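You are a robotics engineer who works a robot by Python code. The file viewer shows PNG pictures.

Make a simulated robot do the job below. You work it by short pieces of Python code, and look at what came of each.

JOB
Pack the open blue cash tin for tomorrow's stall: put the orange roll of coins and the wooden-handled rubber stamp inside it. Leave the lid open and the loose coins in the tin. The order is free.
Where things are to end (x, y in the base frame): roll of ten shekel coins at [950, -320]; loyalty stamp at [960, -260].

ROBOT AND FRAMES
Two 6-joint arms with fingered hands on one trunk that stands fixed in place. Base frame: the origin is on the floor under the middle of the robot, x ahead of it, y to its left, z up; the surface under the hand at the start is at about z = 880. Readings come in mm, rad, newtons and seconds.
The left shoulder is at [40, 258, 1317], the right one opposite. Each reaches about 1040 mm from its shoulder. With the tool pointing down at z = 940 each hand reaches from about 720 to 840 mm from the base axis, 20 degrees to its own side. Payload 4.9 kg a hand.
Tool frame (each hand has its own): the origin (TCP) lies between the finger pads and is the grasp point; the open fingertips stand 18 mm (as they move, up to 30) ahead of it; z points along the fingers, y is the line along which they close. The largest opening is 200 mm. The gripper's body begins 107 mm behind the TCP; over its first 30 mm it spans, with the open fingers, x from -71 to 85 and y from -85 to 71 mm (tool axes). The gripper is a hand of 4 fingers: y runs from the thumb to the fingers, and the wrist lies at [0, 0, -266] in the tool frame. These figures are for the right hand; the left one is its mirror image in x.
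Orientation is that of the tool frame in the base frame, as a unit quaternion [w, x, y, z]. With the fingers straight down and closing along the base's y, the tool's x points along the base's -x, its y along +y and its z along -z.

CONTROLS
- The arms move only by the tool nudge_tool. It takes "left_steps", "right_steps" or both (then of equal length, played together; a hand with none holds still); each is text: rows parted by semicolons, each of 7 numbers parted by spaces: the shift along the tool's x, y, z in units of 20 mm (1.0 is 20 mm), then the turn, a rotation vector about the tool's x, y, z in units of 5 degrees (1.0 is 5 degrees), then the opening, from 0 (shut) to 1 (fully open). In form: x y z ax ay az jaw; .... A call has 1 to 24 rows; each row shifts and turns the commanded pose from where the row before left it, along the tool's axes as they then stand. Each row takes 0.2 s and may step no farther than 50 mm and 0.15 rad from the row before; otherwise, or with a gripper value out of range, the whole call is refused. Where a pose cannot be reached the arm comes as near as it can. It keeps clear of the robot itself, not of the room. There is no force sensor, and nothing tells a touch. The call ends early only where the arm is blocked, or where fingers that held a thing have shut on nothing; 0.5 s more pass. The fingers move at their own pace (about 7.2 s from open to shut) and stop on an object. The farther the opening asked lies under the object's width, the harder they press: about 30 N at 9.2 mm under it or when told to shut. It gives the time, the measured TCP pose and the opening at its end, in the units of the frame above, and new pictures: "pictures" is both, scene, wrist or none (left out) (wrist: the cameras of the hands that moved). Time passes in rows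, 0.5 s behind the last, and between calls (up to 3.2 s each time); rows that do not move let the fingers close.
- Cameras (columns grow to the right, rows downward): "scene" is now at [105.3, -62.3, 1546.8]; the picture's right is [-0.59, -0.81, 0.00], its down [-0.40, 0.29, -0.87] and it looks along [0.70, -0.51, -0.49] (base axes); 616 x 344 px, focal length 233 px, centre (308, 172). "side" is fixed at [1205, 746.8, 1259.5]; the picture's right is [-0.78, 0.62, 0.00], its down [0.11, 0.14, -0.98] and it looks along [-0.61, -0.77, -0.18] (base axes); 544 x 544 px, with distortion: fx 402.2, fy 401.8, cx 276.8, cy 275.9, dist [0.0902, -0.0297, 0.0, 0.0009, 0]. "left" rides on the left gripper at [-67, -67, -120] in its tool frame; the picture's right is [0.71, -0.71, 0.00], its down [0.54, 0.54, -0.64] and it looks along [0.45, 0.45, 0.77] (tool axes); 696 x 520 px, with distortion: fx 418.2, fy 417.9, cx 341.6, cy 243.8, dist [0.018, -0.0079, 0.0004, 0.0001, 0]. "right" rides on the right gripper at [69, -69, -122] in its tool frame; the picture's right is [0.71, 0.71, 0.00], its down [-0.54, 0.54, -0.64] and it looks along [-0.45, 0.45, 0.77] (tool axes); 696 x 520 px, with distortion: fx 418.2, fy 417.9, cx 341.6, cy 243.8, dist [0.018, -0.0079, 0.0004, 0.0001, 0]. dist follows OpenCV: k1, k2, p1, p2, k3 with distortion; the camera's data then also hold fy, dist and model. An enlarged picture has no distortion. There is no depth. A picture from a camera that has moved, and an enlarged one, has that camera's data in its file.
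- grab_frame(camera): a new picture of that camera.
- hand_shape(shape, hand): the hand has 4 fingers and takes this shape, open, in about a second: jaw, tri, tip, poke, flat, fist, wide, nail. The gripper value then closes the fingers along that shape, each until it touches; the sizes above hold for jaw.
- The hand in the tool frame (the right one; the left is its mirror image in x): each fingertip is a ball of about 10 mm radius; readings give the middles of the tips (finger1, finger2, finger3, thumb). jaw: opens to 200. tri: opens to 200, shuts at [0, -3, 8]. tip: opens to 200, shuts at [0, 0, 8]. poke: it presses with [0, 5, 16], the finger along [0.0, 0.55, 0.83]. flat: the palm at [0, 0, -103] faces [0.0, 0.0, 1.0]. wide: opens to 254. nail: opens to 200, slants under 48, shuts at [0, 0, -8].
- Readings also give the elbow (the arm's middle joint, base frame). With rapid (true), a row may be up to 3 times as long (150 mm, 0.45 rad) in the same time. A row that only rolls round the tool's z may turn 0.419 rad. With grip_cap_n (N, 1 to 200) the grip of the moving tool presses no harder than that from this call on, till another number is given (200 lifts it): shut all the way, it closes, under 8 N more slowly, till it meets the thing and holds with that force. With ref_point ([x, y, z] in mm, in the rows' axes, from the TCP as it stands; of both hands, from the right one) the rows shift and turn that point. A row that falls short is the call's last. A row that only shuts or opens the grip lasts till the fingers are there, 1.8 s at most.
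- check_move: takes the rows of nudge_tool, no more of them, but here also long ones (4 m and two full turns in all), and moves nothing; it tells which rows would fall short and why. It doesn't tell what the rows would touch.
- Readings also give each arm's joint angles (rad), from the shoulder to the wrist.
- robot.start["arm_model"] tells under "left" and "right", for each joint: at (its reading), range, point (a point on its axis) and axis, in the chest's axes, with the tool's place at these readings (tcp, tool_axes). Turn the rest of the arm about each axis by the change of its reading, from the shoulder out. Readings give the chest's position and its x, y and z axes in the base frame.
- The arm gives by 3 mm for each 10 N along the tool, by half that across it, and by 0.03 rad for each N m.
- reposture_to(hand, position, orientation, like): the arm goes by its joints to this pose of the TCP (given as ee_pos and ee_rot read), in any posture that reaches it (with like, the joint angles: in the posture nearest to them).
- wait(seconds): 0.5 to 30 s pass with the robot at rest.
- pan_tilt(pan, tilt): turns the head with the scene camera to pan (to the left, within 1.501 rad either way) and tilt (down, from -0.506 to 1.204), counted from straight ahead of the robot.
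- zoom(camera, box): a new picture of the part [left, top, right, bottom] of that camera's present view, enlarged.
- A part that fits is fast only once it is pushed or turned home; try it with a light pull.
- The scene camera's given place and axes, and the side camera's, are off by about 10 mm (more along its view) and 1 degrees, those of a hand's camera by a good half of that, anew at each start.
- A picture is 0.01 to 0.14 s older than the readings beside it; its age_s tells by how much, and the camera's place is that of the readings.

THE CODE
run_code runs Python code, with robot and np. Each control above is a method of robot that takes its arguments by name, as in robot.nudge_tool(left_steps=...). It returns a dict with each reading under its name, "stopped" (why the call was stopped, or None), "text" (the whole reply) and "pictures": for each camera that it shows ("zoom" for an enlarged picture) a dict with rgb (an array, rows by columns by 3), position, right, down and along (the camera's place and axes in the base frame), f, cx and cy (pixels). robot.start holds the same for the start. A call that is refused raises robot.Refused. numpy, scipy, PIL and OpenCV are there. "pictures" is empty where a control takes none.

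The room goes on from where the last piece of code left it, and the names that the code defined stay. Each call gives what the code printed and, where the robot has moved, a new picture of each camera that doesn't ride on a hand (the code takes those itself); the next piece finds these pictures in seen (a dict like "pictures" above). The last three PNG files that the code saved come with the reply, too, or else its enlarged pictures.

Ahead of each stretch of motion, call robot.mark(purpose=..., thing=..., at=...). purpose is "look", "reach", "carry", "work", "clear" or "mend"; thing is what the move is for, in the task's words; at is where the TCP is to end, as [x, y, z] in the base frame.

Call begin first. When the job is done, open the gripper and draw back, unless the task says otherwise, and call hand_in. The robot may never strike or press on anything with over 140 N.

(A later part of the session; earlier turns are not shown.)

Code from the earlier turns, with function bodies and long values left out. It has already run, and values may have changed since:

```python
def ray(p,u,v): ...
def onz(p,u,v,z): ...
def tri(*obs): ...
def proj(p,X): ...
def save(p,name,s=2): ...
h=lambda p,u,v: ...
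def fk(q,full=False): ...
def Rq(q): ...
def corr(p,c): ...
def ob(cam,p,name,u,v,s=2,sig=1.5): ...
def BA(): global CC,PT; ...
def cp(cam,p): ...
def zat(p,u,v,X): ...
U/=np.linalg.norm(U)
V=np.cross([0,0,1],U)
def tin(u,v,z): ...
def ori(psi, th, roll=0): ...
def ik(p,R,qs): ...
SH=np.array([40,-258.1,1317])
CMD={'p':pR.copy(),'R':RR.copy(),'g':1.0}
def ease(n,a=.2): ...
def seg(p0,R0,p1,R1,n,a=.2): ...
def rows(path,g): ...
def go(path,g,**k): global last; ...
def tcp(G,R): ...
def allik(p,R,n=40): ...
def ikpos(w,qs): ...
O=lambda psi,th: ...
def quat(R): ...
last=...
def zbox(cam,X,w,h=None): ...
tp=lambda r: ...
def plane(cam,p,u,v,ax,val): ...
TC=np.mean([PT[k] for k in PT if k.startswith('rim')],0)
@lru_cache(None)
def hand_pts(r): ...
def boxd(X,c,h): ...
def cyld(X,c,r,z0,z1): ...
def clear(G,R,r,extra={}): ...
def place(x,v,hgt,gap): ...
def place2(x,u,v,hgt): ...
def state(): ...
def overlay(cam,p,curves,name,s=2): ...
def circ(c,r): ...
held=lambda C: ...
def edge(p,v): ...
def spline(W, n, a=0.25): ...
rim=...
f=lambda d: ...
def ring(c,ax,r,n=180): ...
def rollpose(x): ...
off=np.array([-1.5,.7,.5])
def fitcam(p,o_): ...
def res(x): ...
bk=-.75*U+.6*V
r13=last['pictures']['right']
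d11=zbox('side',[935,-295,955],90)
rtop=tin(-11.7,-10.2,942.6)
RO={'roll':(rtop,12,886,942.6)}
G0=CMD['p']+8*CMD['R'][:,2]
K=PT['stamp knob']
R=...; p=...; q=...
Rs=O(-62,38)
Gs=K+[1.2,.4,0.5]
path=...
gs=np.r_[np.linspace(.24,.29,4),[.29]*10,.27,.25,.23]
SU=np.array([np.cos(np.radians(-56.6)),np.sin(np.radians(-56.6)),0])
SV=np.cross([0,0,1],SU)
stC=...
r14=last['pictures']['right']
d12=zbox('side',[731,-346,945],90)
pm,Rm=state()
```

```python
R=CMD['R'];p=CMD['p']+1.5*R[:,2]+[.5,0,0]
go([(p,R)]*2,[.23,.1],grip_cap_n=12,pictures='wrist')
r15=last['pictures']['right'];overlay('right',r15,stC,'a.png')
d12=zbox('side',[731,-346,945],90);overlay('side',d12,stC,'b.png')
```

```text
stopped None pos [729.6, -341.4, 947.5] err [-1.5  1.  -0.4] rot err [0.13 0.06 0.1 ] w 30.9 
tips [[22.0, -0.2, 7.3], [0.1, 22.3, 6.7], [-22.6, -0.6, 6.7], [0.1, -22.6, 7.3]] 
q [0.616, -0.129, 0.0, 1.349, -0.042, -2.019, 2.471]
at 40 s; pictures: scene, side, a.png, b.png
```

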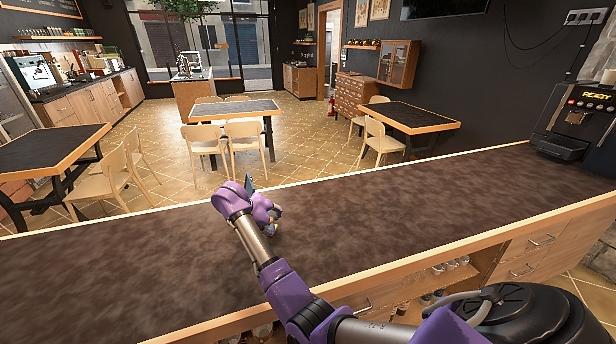

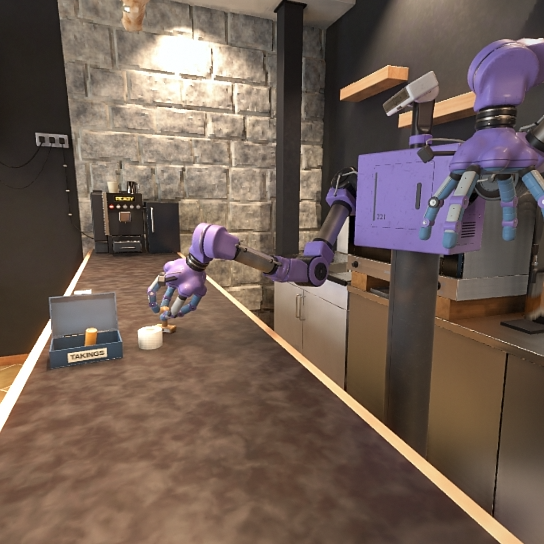

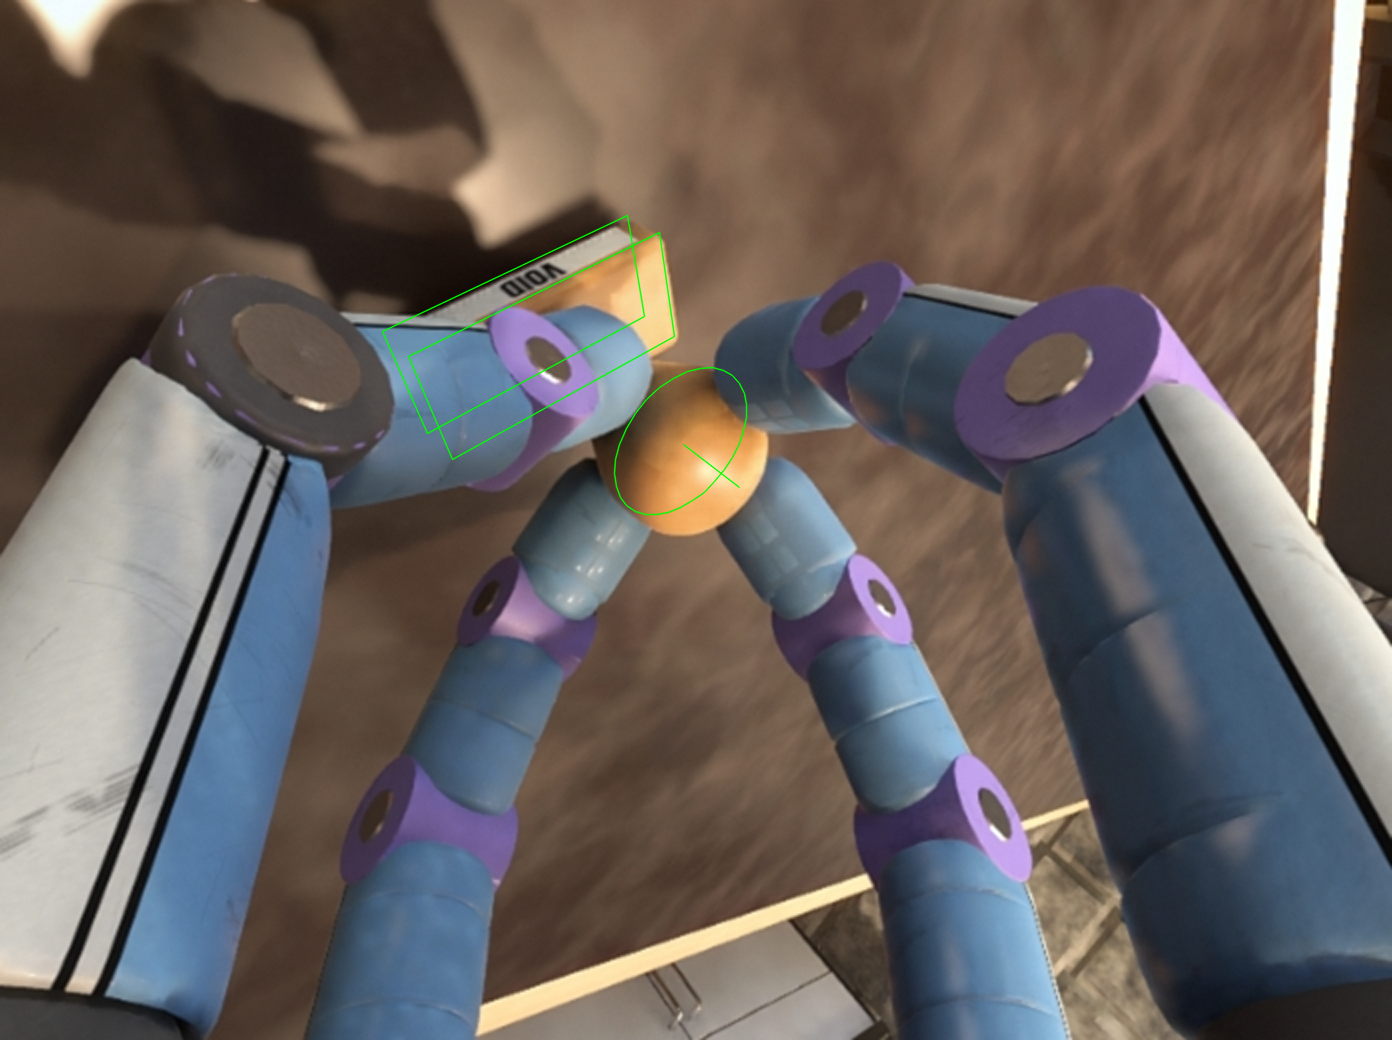

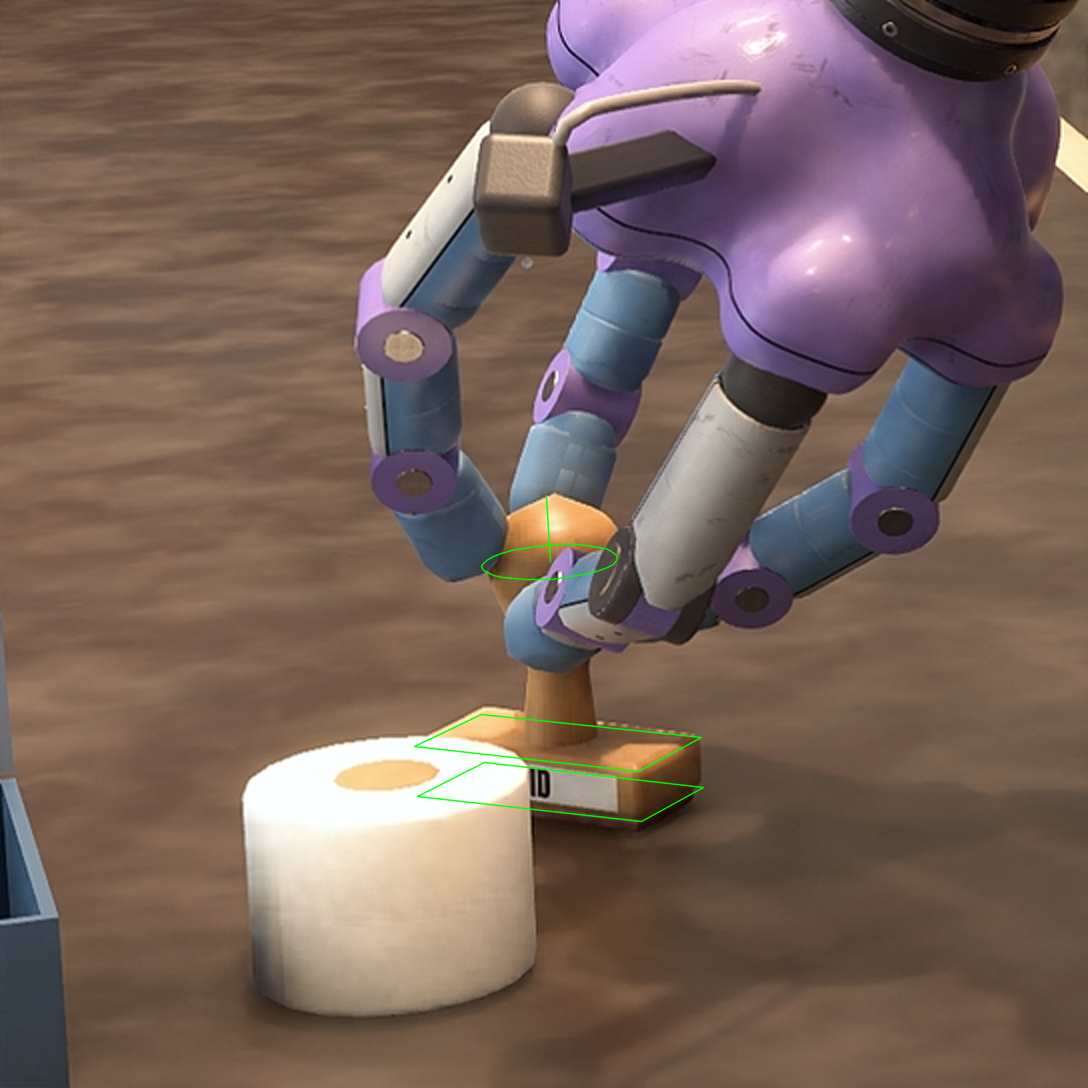

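```python
pg_st,Rg_st=state();G0=CMD['p']+8*CMD['R'][:,2];Gst_cmd=G0.copy()
path=spline([[*G0,-64.7,38,0],[G0[0]+3,G0[1]+2,975,-63,38,0],[775,-312,1012,-50,38,0],[860,-262,1015,-32,38,0],[*(tin(-30,28.5,1004)-off),-22,38,0],[*(tin(-15,28.5,992)-off),-21.5,38,0]],16,.3)
ck=robot.check_move(right_steps=rows(path,.1))['text'];print(ck[:40])
if ck.startswith('every'):
    robot.mark(purpose='carry',thing='wooden-handled rubber stamp',at=[943,-254,952])
    go(path,.1,pictures='wrist')
    pm,Rm=state()
    held=lambda C:[[pm+Rm@Rg_st.T@(np.array(X)-pg_st) for X in c] for c in C]
    r16=last['pictures']['right'];overlay('right',r16,held(stC),'a.png')
    d13=zbox('side',[945,-260,955],90);overlay('side',d13,held(stC)+rim,'b.png')
    s13=zbox('scene',[945,-265,930],100,56);overlay('scene',s13,held(stC),'c.png')
```

```text
every row is in reach
right fingertips a
stopped None pos [939.5, -254.7, 996.4] err [-2.5 -0.7 -1.4] rot err [ 0.08  0.12 -0.18] w 30.5 
tips [[22.3, -0.5, 7.4], [0.1, 22.3, 6.7], [-22.6, -0.6, 6.7], [0.1, -22.6, 7.3]] 
q [1.129, -0.087, 0.0, 0.571, 0.024, -1.309, 1.656]
at 43 s; pictures: scene, side, a.png, b.png, c.png
```

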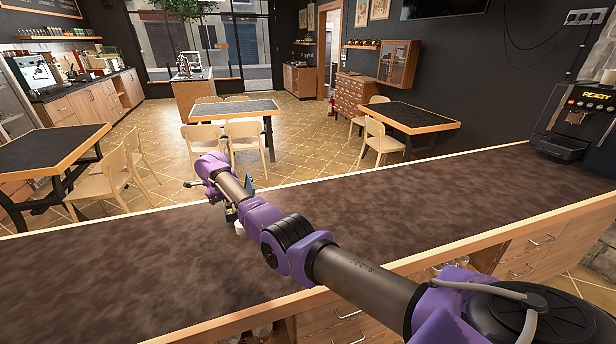

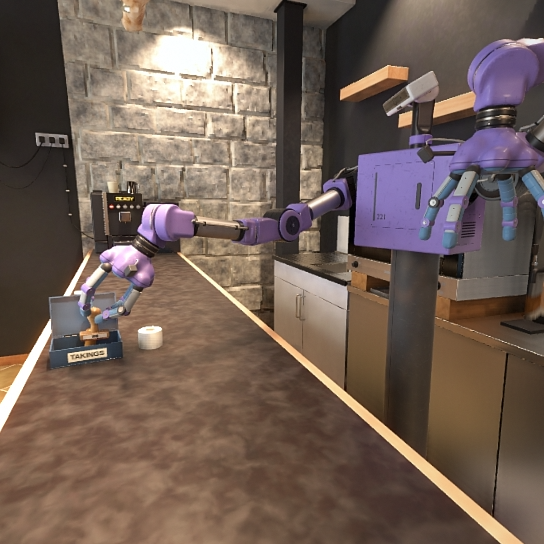

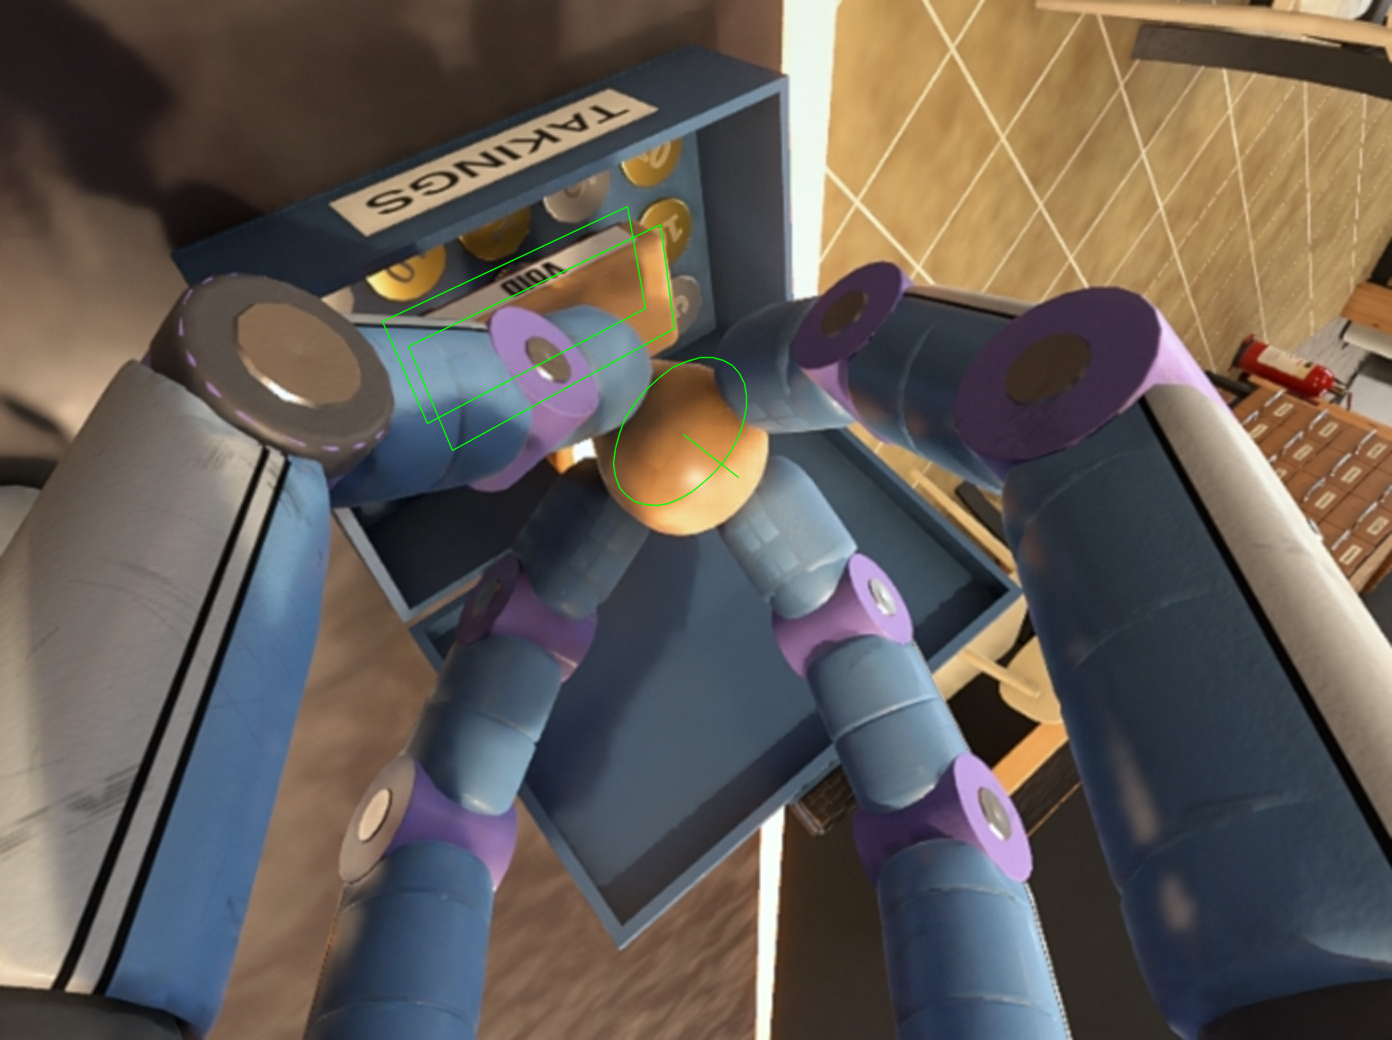

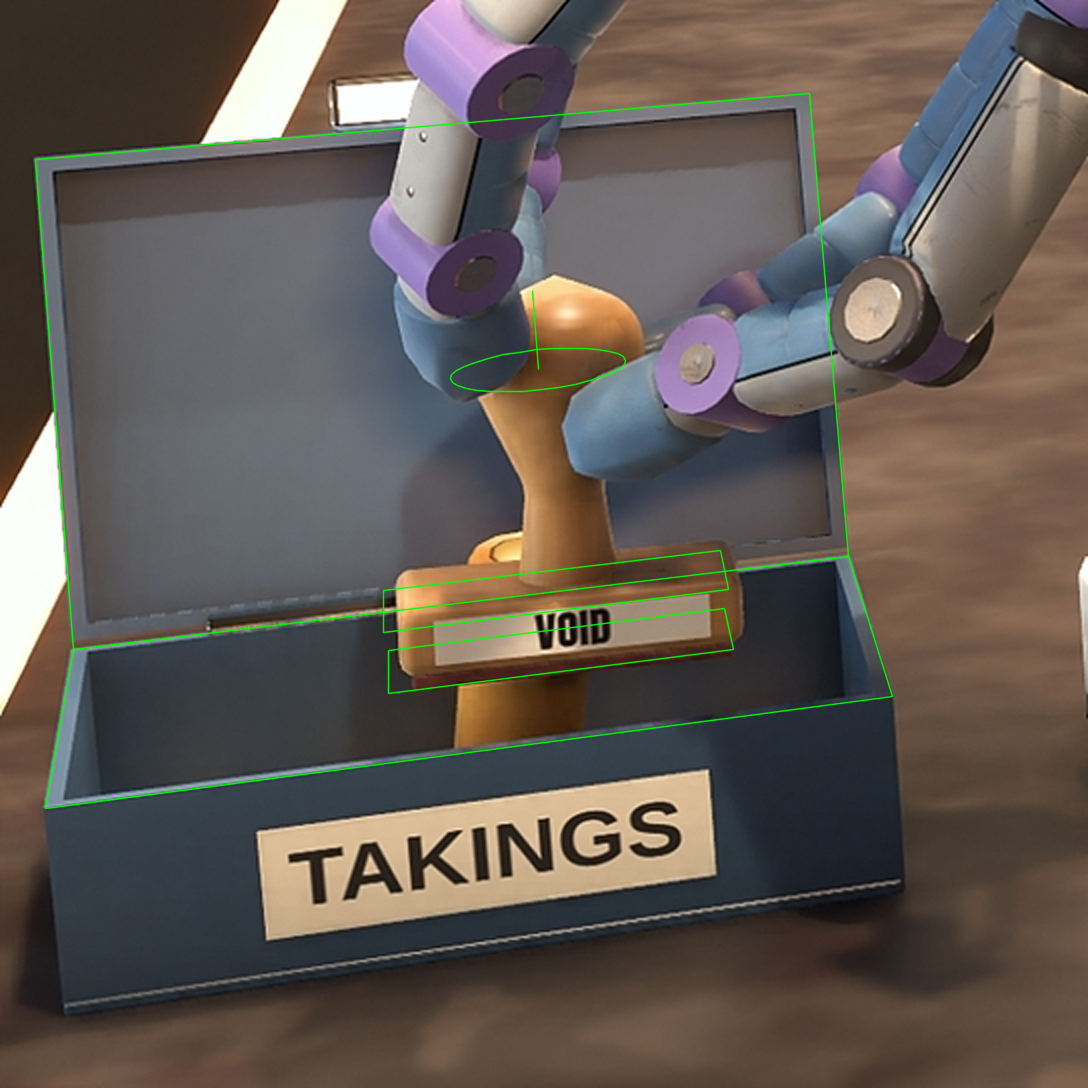

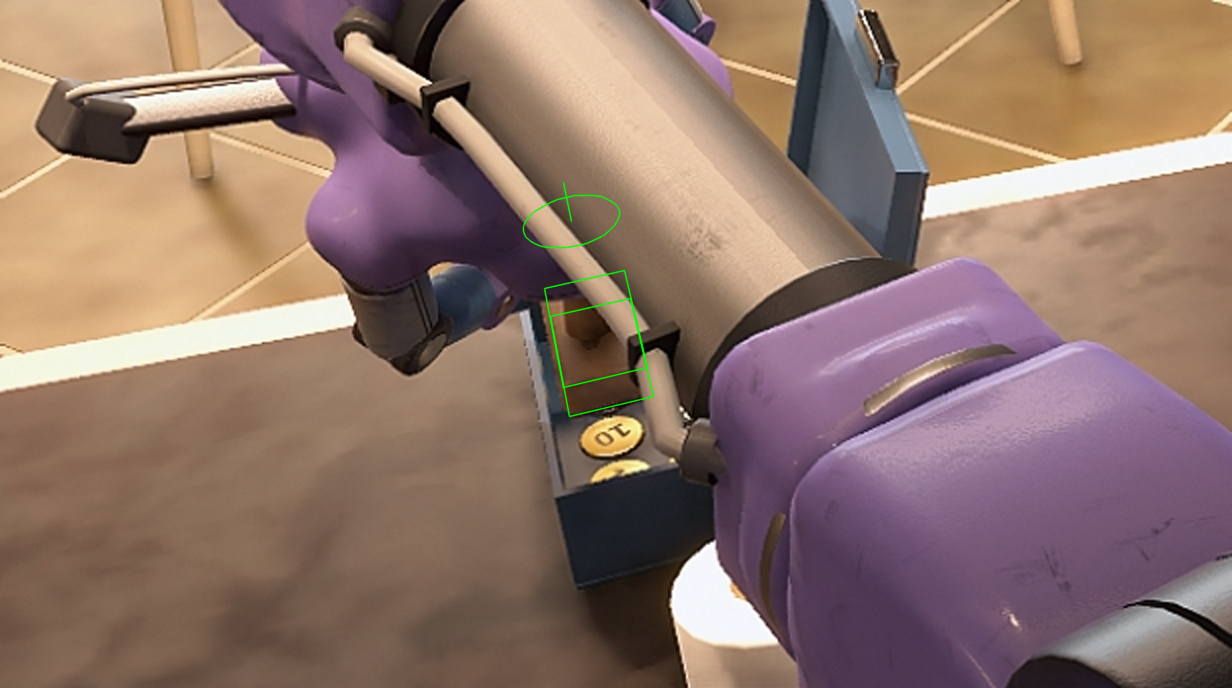

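```python
foot=held([[np.r_[K[:2],881.6]]])[0][0]-2.5*U+[0,0,2.2]+.5*V
print((foot-TC)@U,(foot-TC)@V,foot[2])
d=tin(-16,28,886.0)-foot;print(d)
R=CMD['R'];p1=CMD['p']+d;G=p1+8*R[:,2]
print(np.linalg.norm(p1-266*R[:,2]-SH),clear(G+off,R,27,RO)[:2],clear(G+off,R,23,RO)[:2],G[2]-Gst_cmd[2])
path=seg(CMD['p'],R,p1,R,9,.45)
ck=robot.check_move(right_steps=rows(path,.1))['text'];print(ck[:40])
if ck.startswith('every') and np.linalg.norm(d[:2])<5 and clear(G+off,R,23,RO)[0][0]>1:
    go(path,.1,pictures='wrist')
    r17=last['pictures']['right'];save(r17,'a.png')
    d14=zbox('side',[945,-260,955],90);overlay('side',d14,rim+[[tin(-16,28,886.2),tin(-16,28,963)]],'b.png')
```

```text
-17.949604081322004 26.63325470930927 932.6997023197454
[  2.21384045   0.87627577 -46.69970232]
770.656059607692 [(0.33, 'front', 'f4l3:1.0'), (7.04, 'roll', 'f2l3:1.0')] [(2.04, 'front', 'f4l3:1.0'), (6.94, 'roll', 'f2l3:1.0')] 3.1614805769052055
every row is in reach
right fingertips a
stopped None pos [942.9, -253.5, 951.3] err [-1.3 -0.4  0.2] rot err [ 0.08  0.12 -0.18] w 30.1 
tips [[22.0, 0.3, 7.0], [0.1, 22.3, 6.7], [-23.1, 0.1, 7.2], [0.1, -21.9, 7.1]] 
q [1.187, -0.086, 0.0, 0.349, -0.068, -1.117, 1.662]
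at 46 s; pictures: scene, side, a.png, b.png
```

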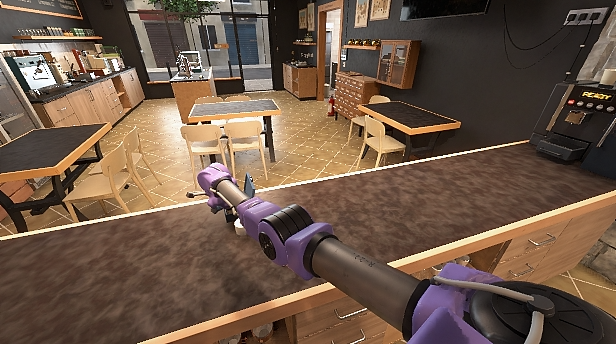

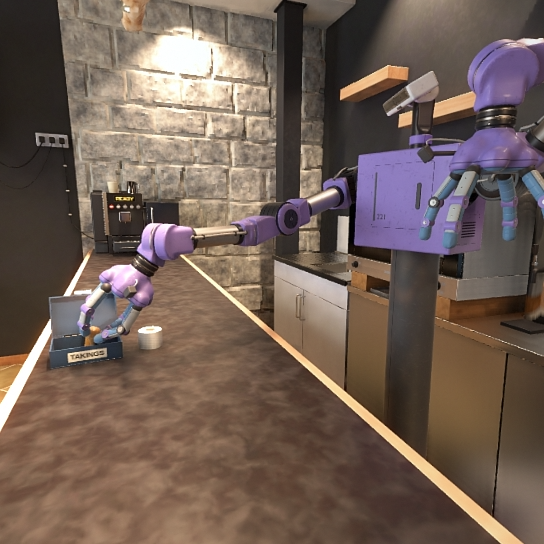

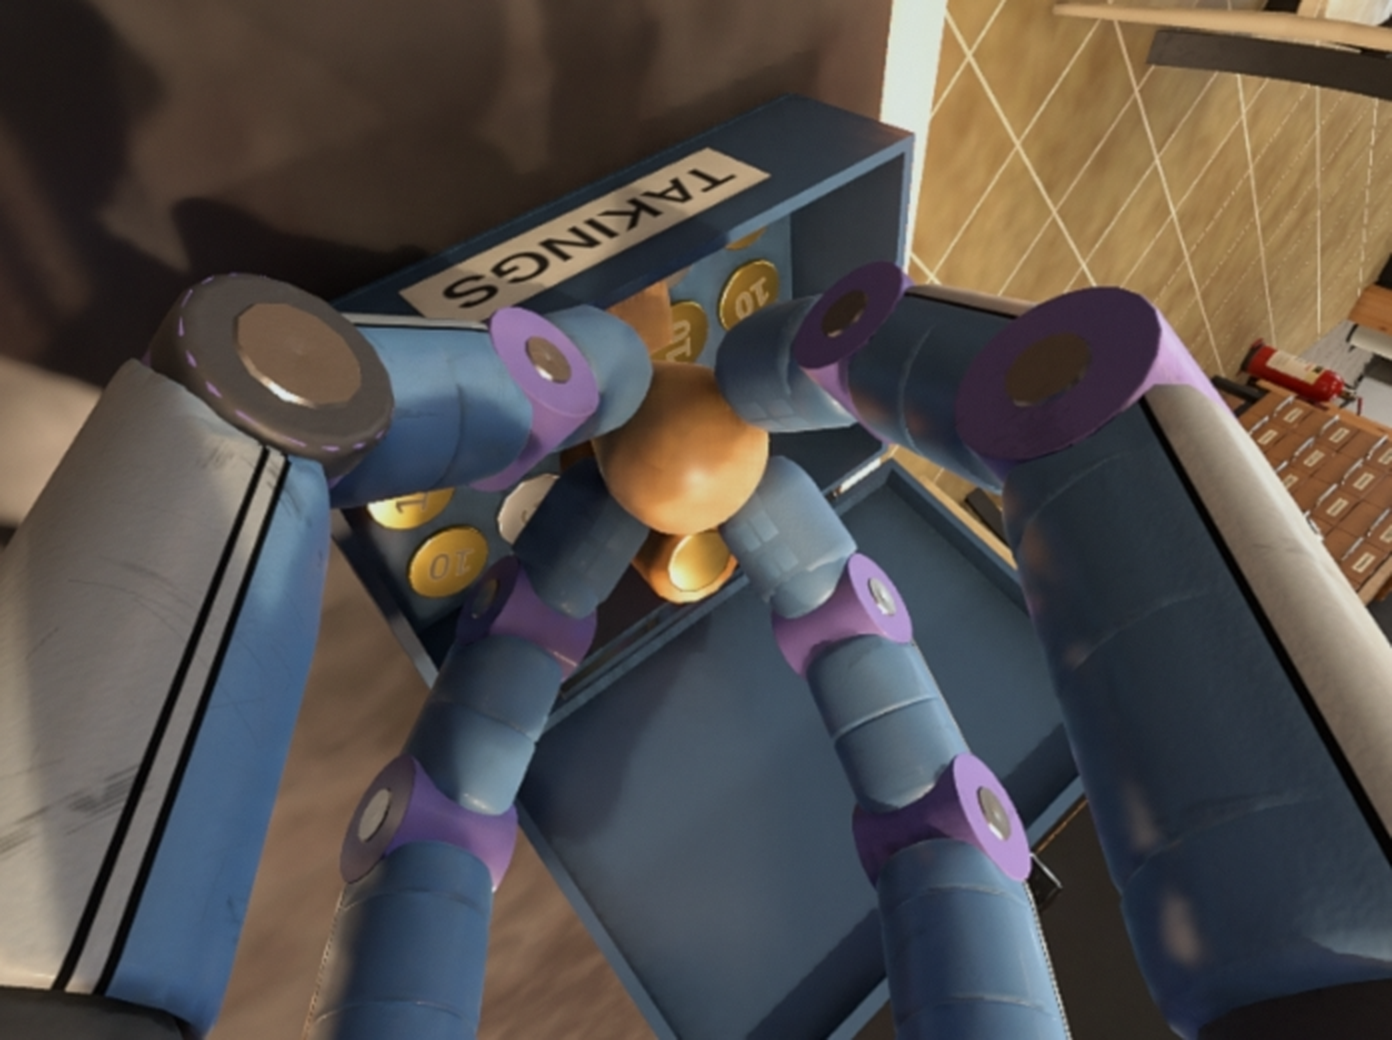

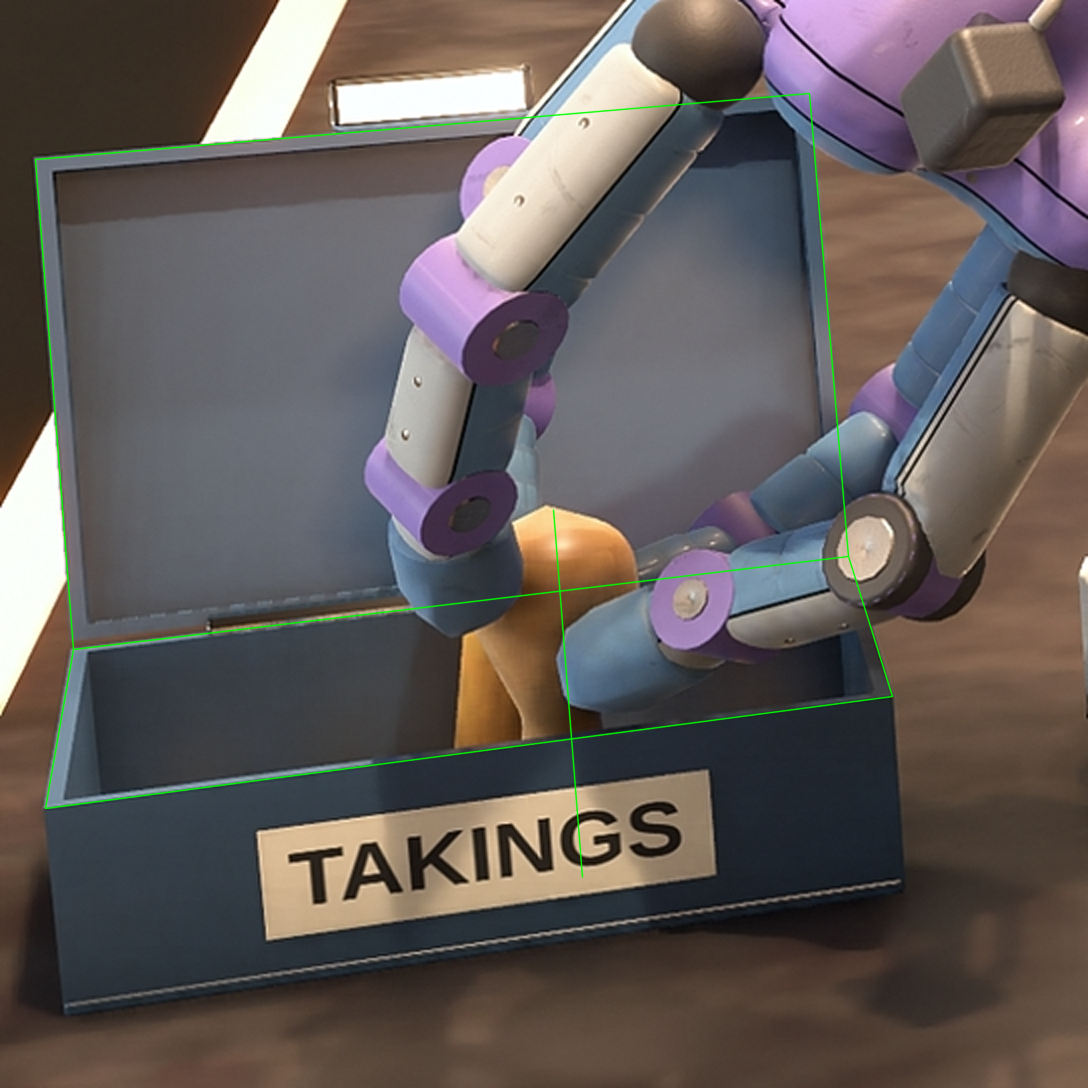

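```python
R=CMD['R'];p=CMD['p'].copy();bk=-np.array([np.cos(np.radians(-21.5)),np.sin(np.radians(-21.5)),0])
path=[(p+bk*a+[0,0,b],R) for a,b in [(0,-.4),(0,-.3),(.3,1),(1,3),(2,7),(3,15),(4,28),(8,45)]]
robot.mark(purpose='clear',thing='wooden-handled rubber stamp',at=[760,-270,1110])
go(path,[.165,.19,.215,.23,.245,.26,.28,.3],pictures='wrist')
r18=last['pictures']['right'];save(r18,'a.png')
d15=zbox('side',[945,-260,955],90);overlay('side',d15,rim+[[tin(-16,28,886.2),tin(-16,28,963)]],'b.png')
```

```text
stopped None pos [935.2, -250.6, 995.1] err [-1.6 -0.4 -1. ] rot err [ 0.08  0.12 -0.18] w 60.1 
tips [[40.7, 0.4, 7.5], [0.4, 40.5, 7.9], [-39.4, 0.0, 9.0], [-0.5, -40.2, 7.6]] 
q [1.103, -0.094, 0.0, 0.616, 0.028, -1.332, 1.663]
at 48 s; pictures: scene, side, a.png, b.png
```

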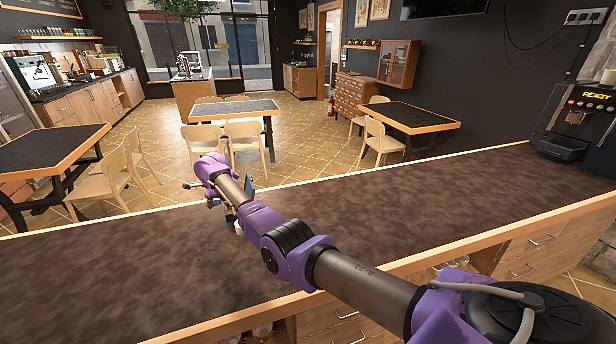

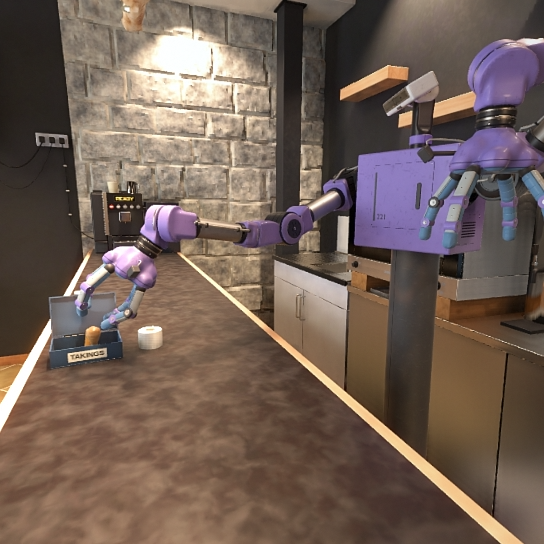

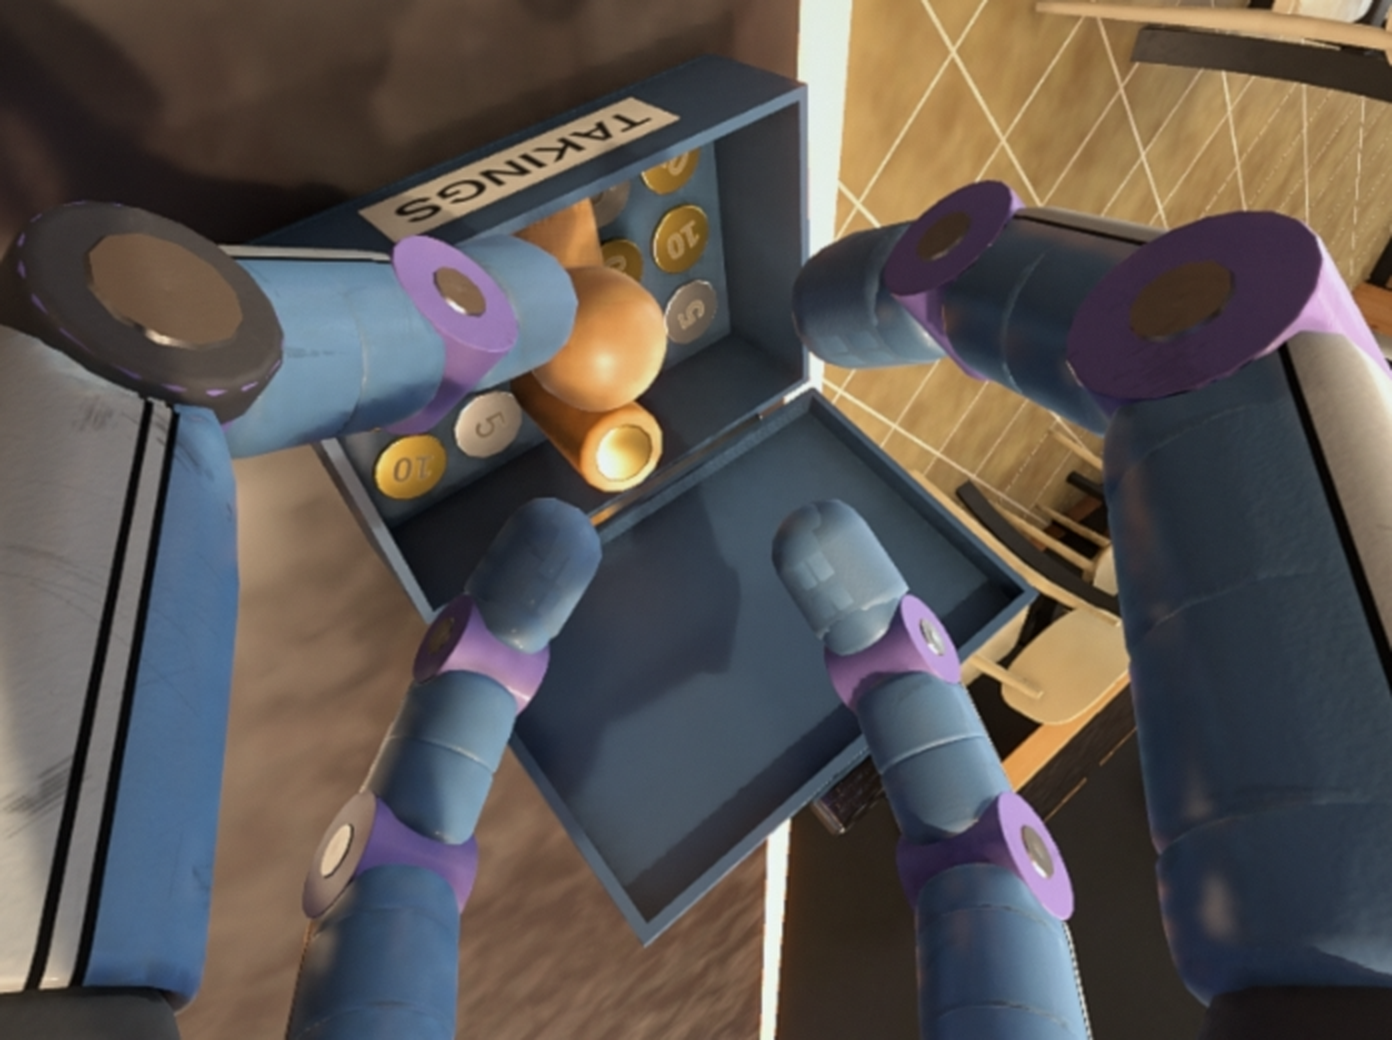

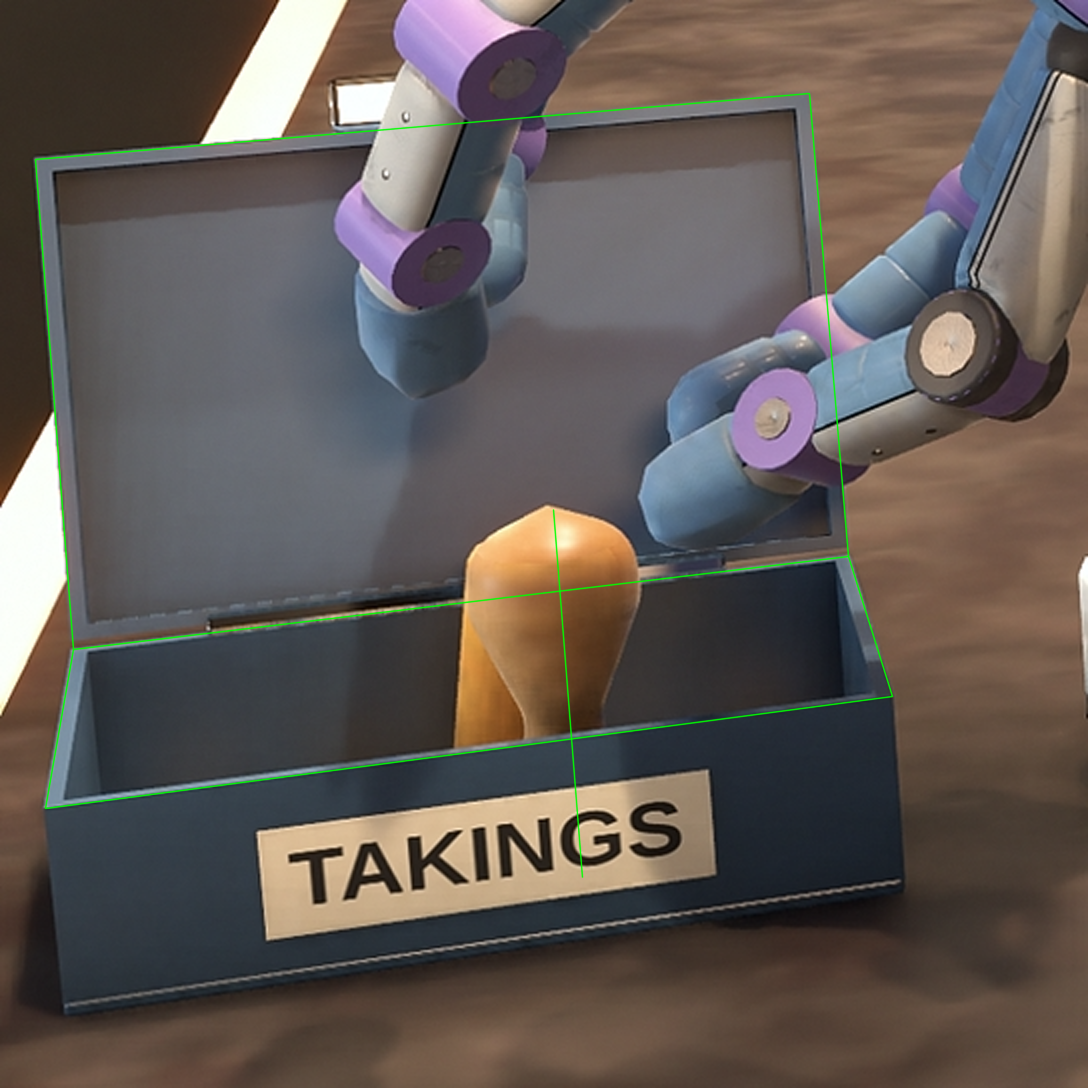

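```python
G0=CMD['p']+8*CMD['R'][:,2]
path=spline([[*G0,-21.5,38,0],[880,-255,1055,-17,39,0],[790,-300,1100,-10,40,0],[700,-385,1115,-3,41,0]],15,.3)
gs=np.linspace(.33,.72,15)
print([clear(p+8*R[:,2],R,int(10+100*g),{'stamp':(tin(-15,28,0),16,900,964)})[0][:2] for (p,R),g in zip(path,gs)])
ck=robot.check_move(right_steps=rows(path,gs))['text'];print(ck[:40])
if ck.startswith('every'):
    robot.mark(purpose='clear',thing='wooden-handled rubber stamp',at=[float(v) for v in path[-1][0].round()])
    go(path,gs)
    sF=zbox('scene',[920,-285,940],100,60);overlay('scene',sF,rim+[circ(PT['paper top'],30)],'a.png')
    dF=zbox('side',[910,-260,945],130);save(dF,'b.png')
```

```text
[(20.94, 'stamp'), (31.72, 'stamp'), (47.64, 'lidnear'), (51.29, 'lidnear'), (55.87, 'lidnear'), (63.84, 'lidnear'), (77.54, 'lidnear'), (94.68, 'lidnear'), (109.15, 'lidnear'), (125.1, 'lidnear'), (140.67, 'lidnear'), (149.15, 'lidnear'), (156.69, 'lidnear'), (162.25, 'lidnear'), (165.36, 'lidnear')]
every row is in reach
right fingertips a
stopped None pos [695.0, -384.1, 1121.5] err [0.2 0.6 0.5] rot err [ 0.18  0.06 -0.03] w 141.8 
tips [[81.0, -0.8, 7.9], [-0.2, 81.4, 8.4], [-82.9, 0.3, 8.5], [0.1, -81.1, 7.8]] 
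q [0.532, 0.456, 0.0, 1.923, 1.15, -2.121, 1.705]
at 51 s; pictures: scene, side, a.png, b.png
```

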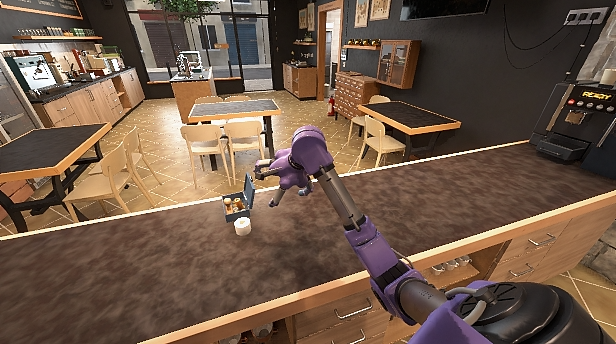

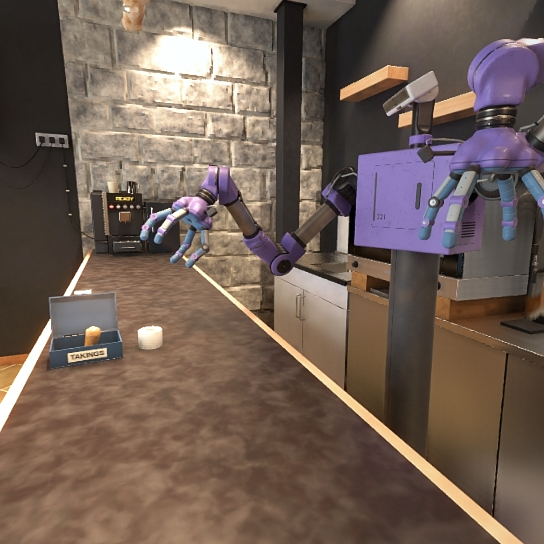

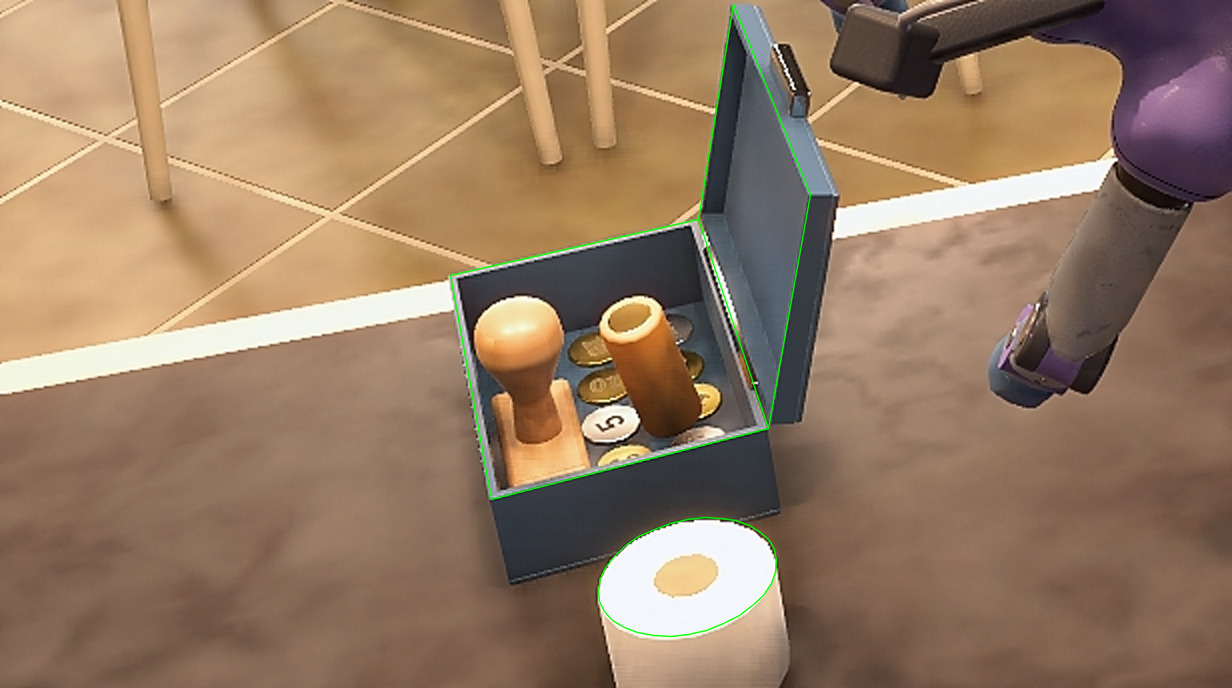

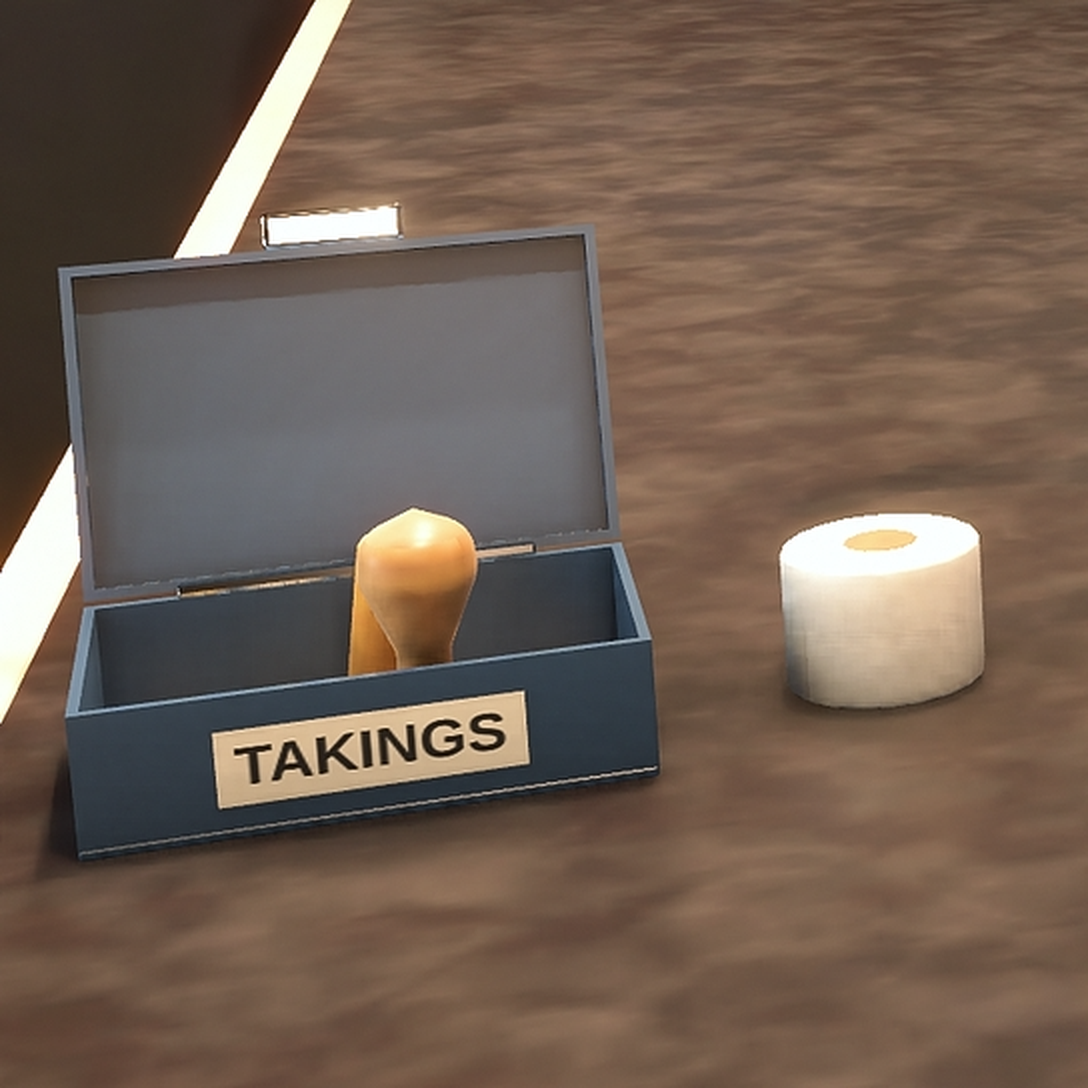

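```python
cs,cd=cp('scene',sF),cp('side',dF)
print('stamp',tri((cs,519/2,336/2),(cd,417/2,565/2)))
print('roll top',onz(cs,631/2,318/2,942.6).round(1),'was',rtop.round(1),'foot',onz(cs,671/2,414/2,887).round(1))
```

```text
stamp (array([ 945.2, -254.9,  947.3]), [0.3, 0.3])
roll top [ 937.4 -295.   942.6] was [ 939.3 -293.5  942.6] foot [ 943.9 -305.3  887. ]
at 51 s; pictures: none, as the robot has not moved
```

Request:
hand_in()

```text
Handed in.
```

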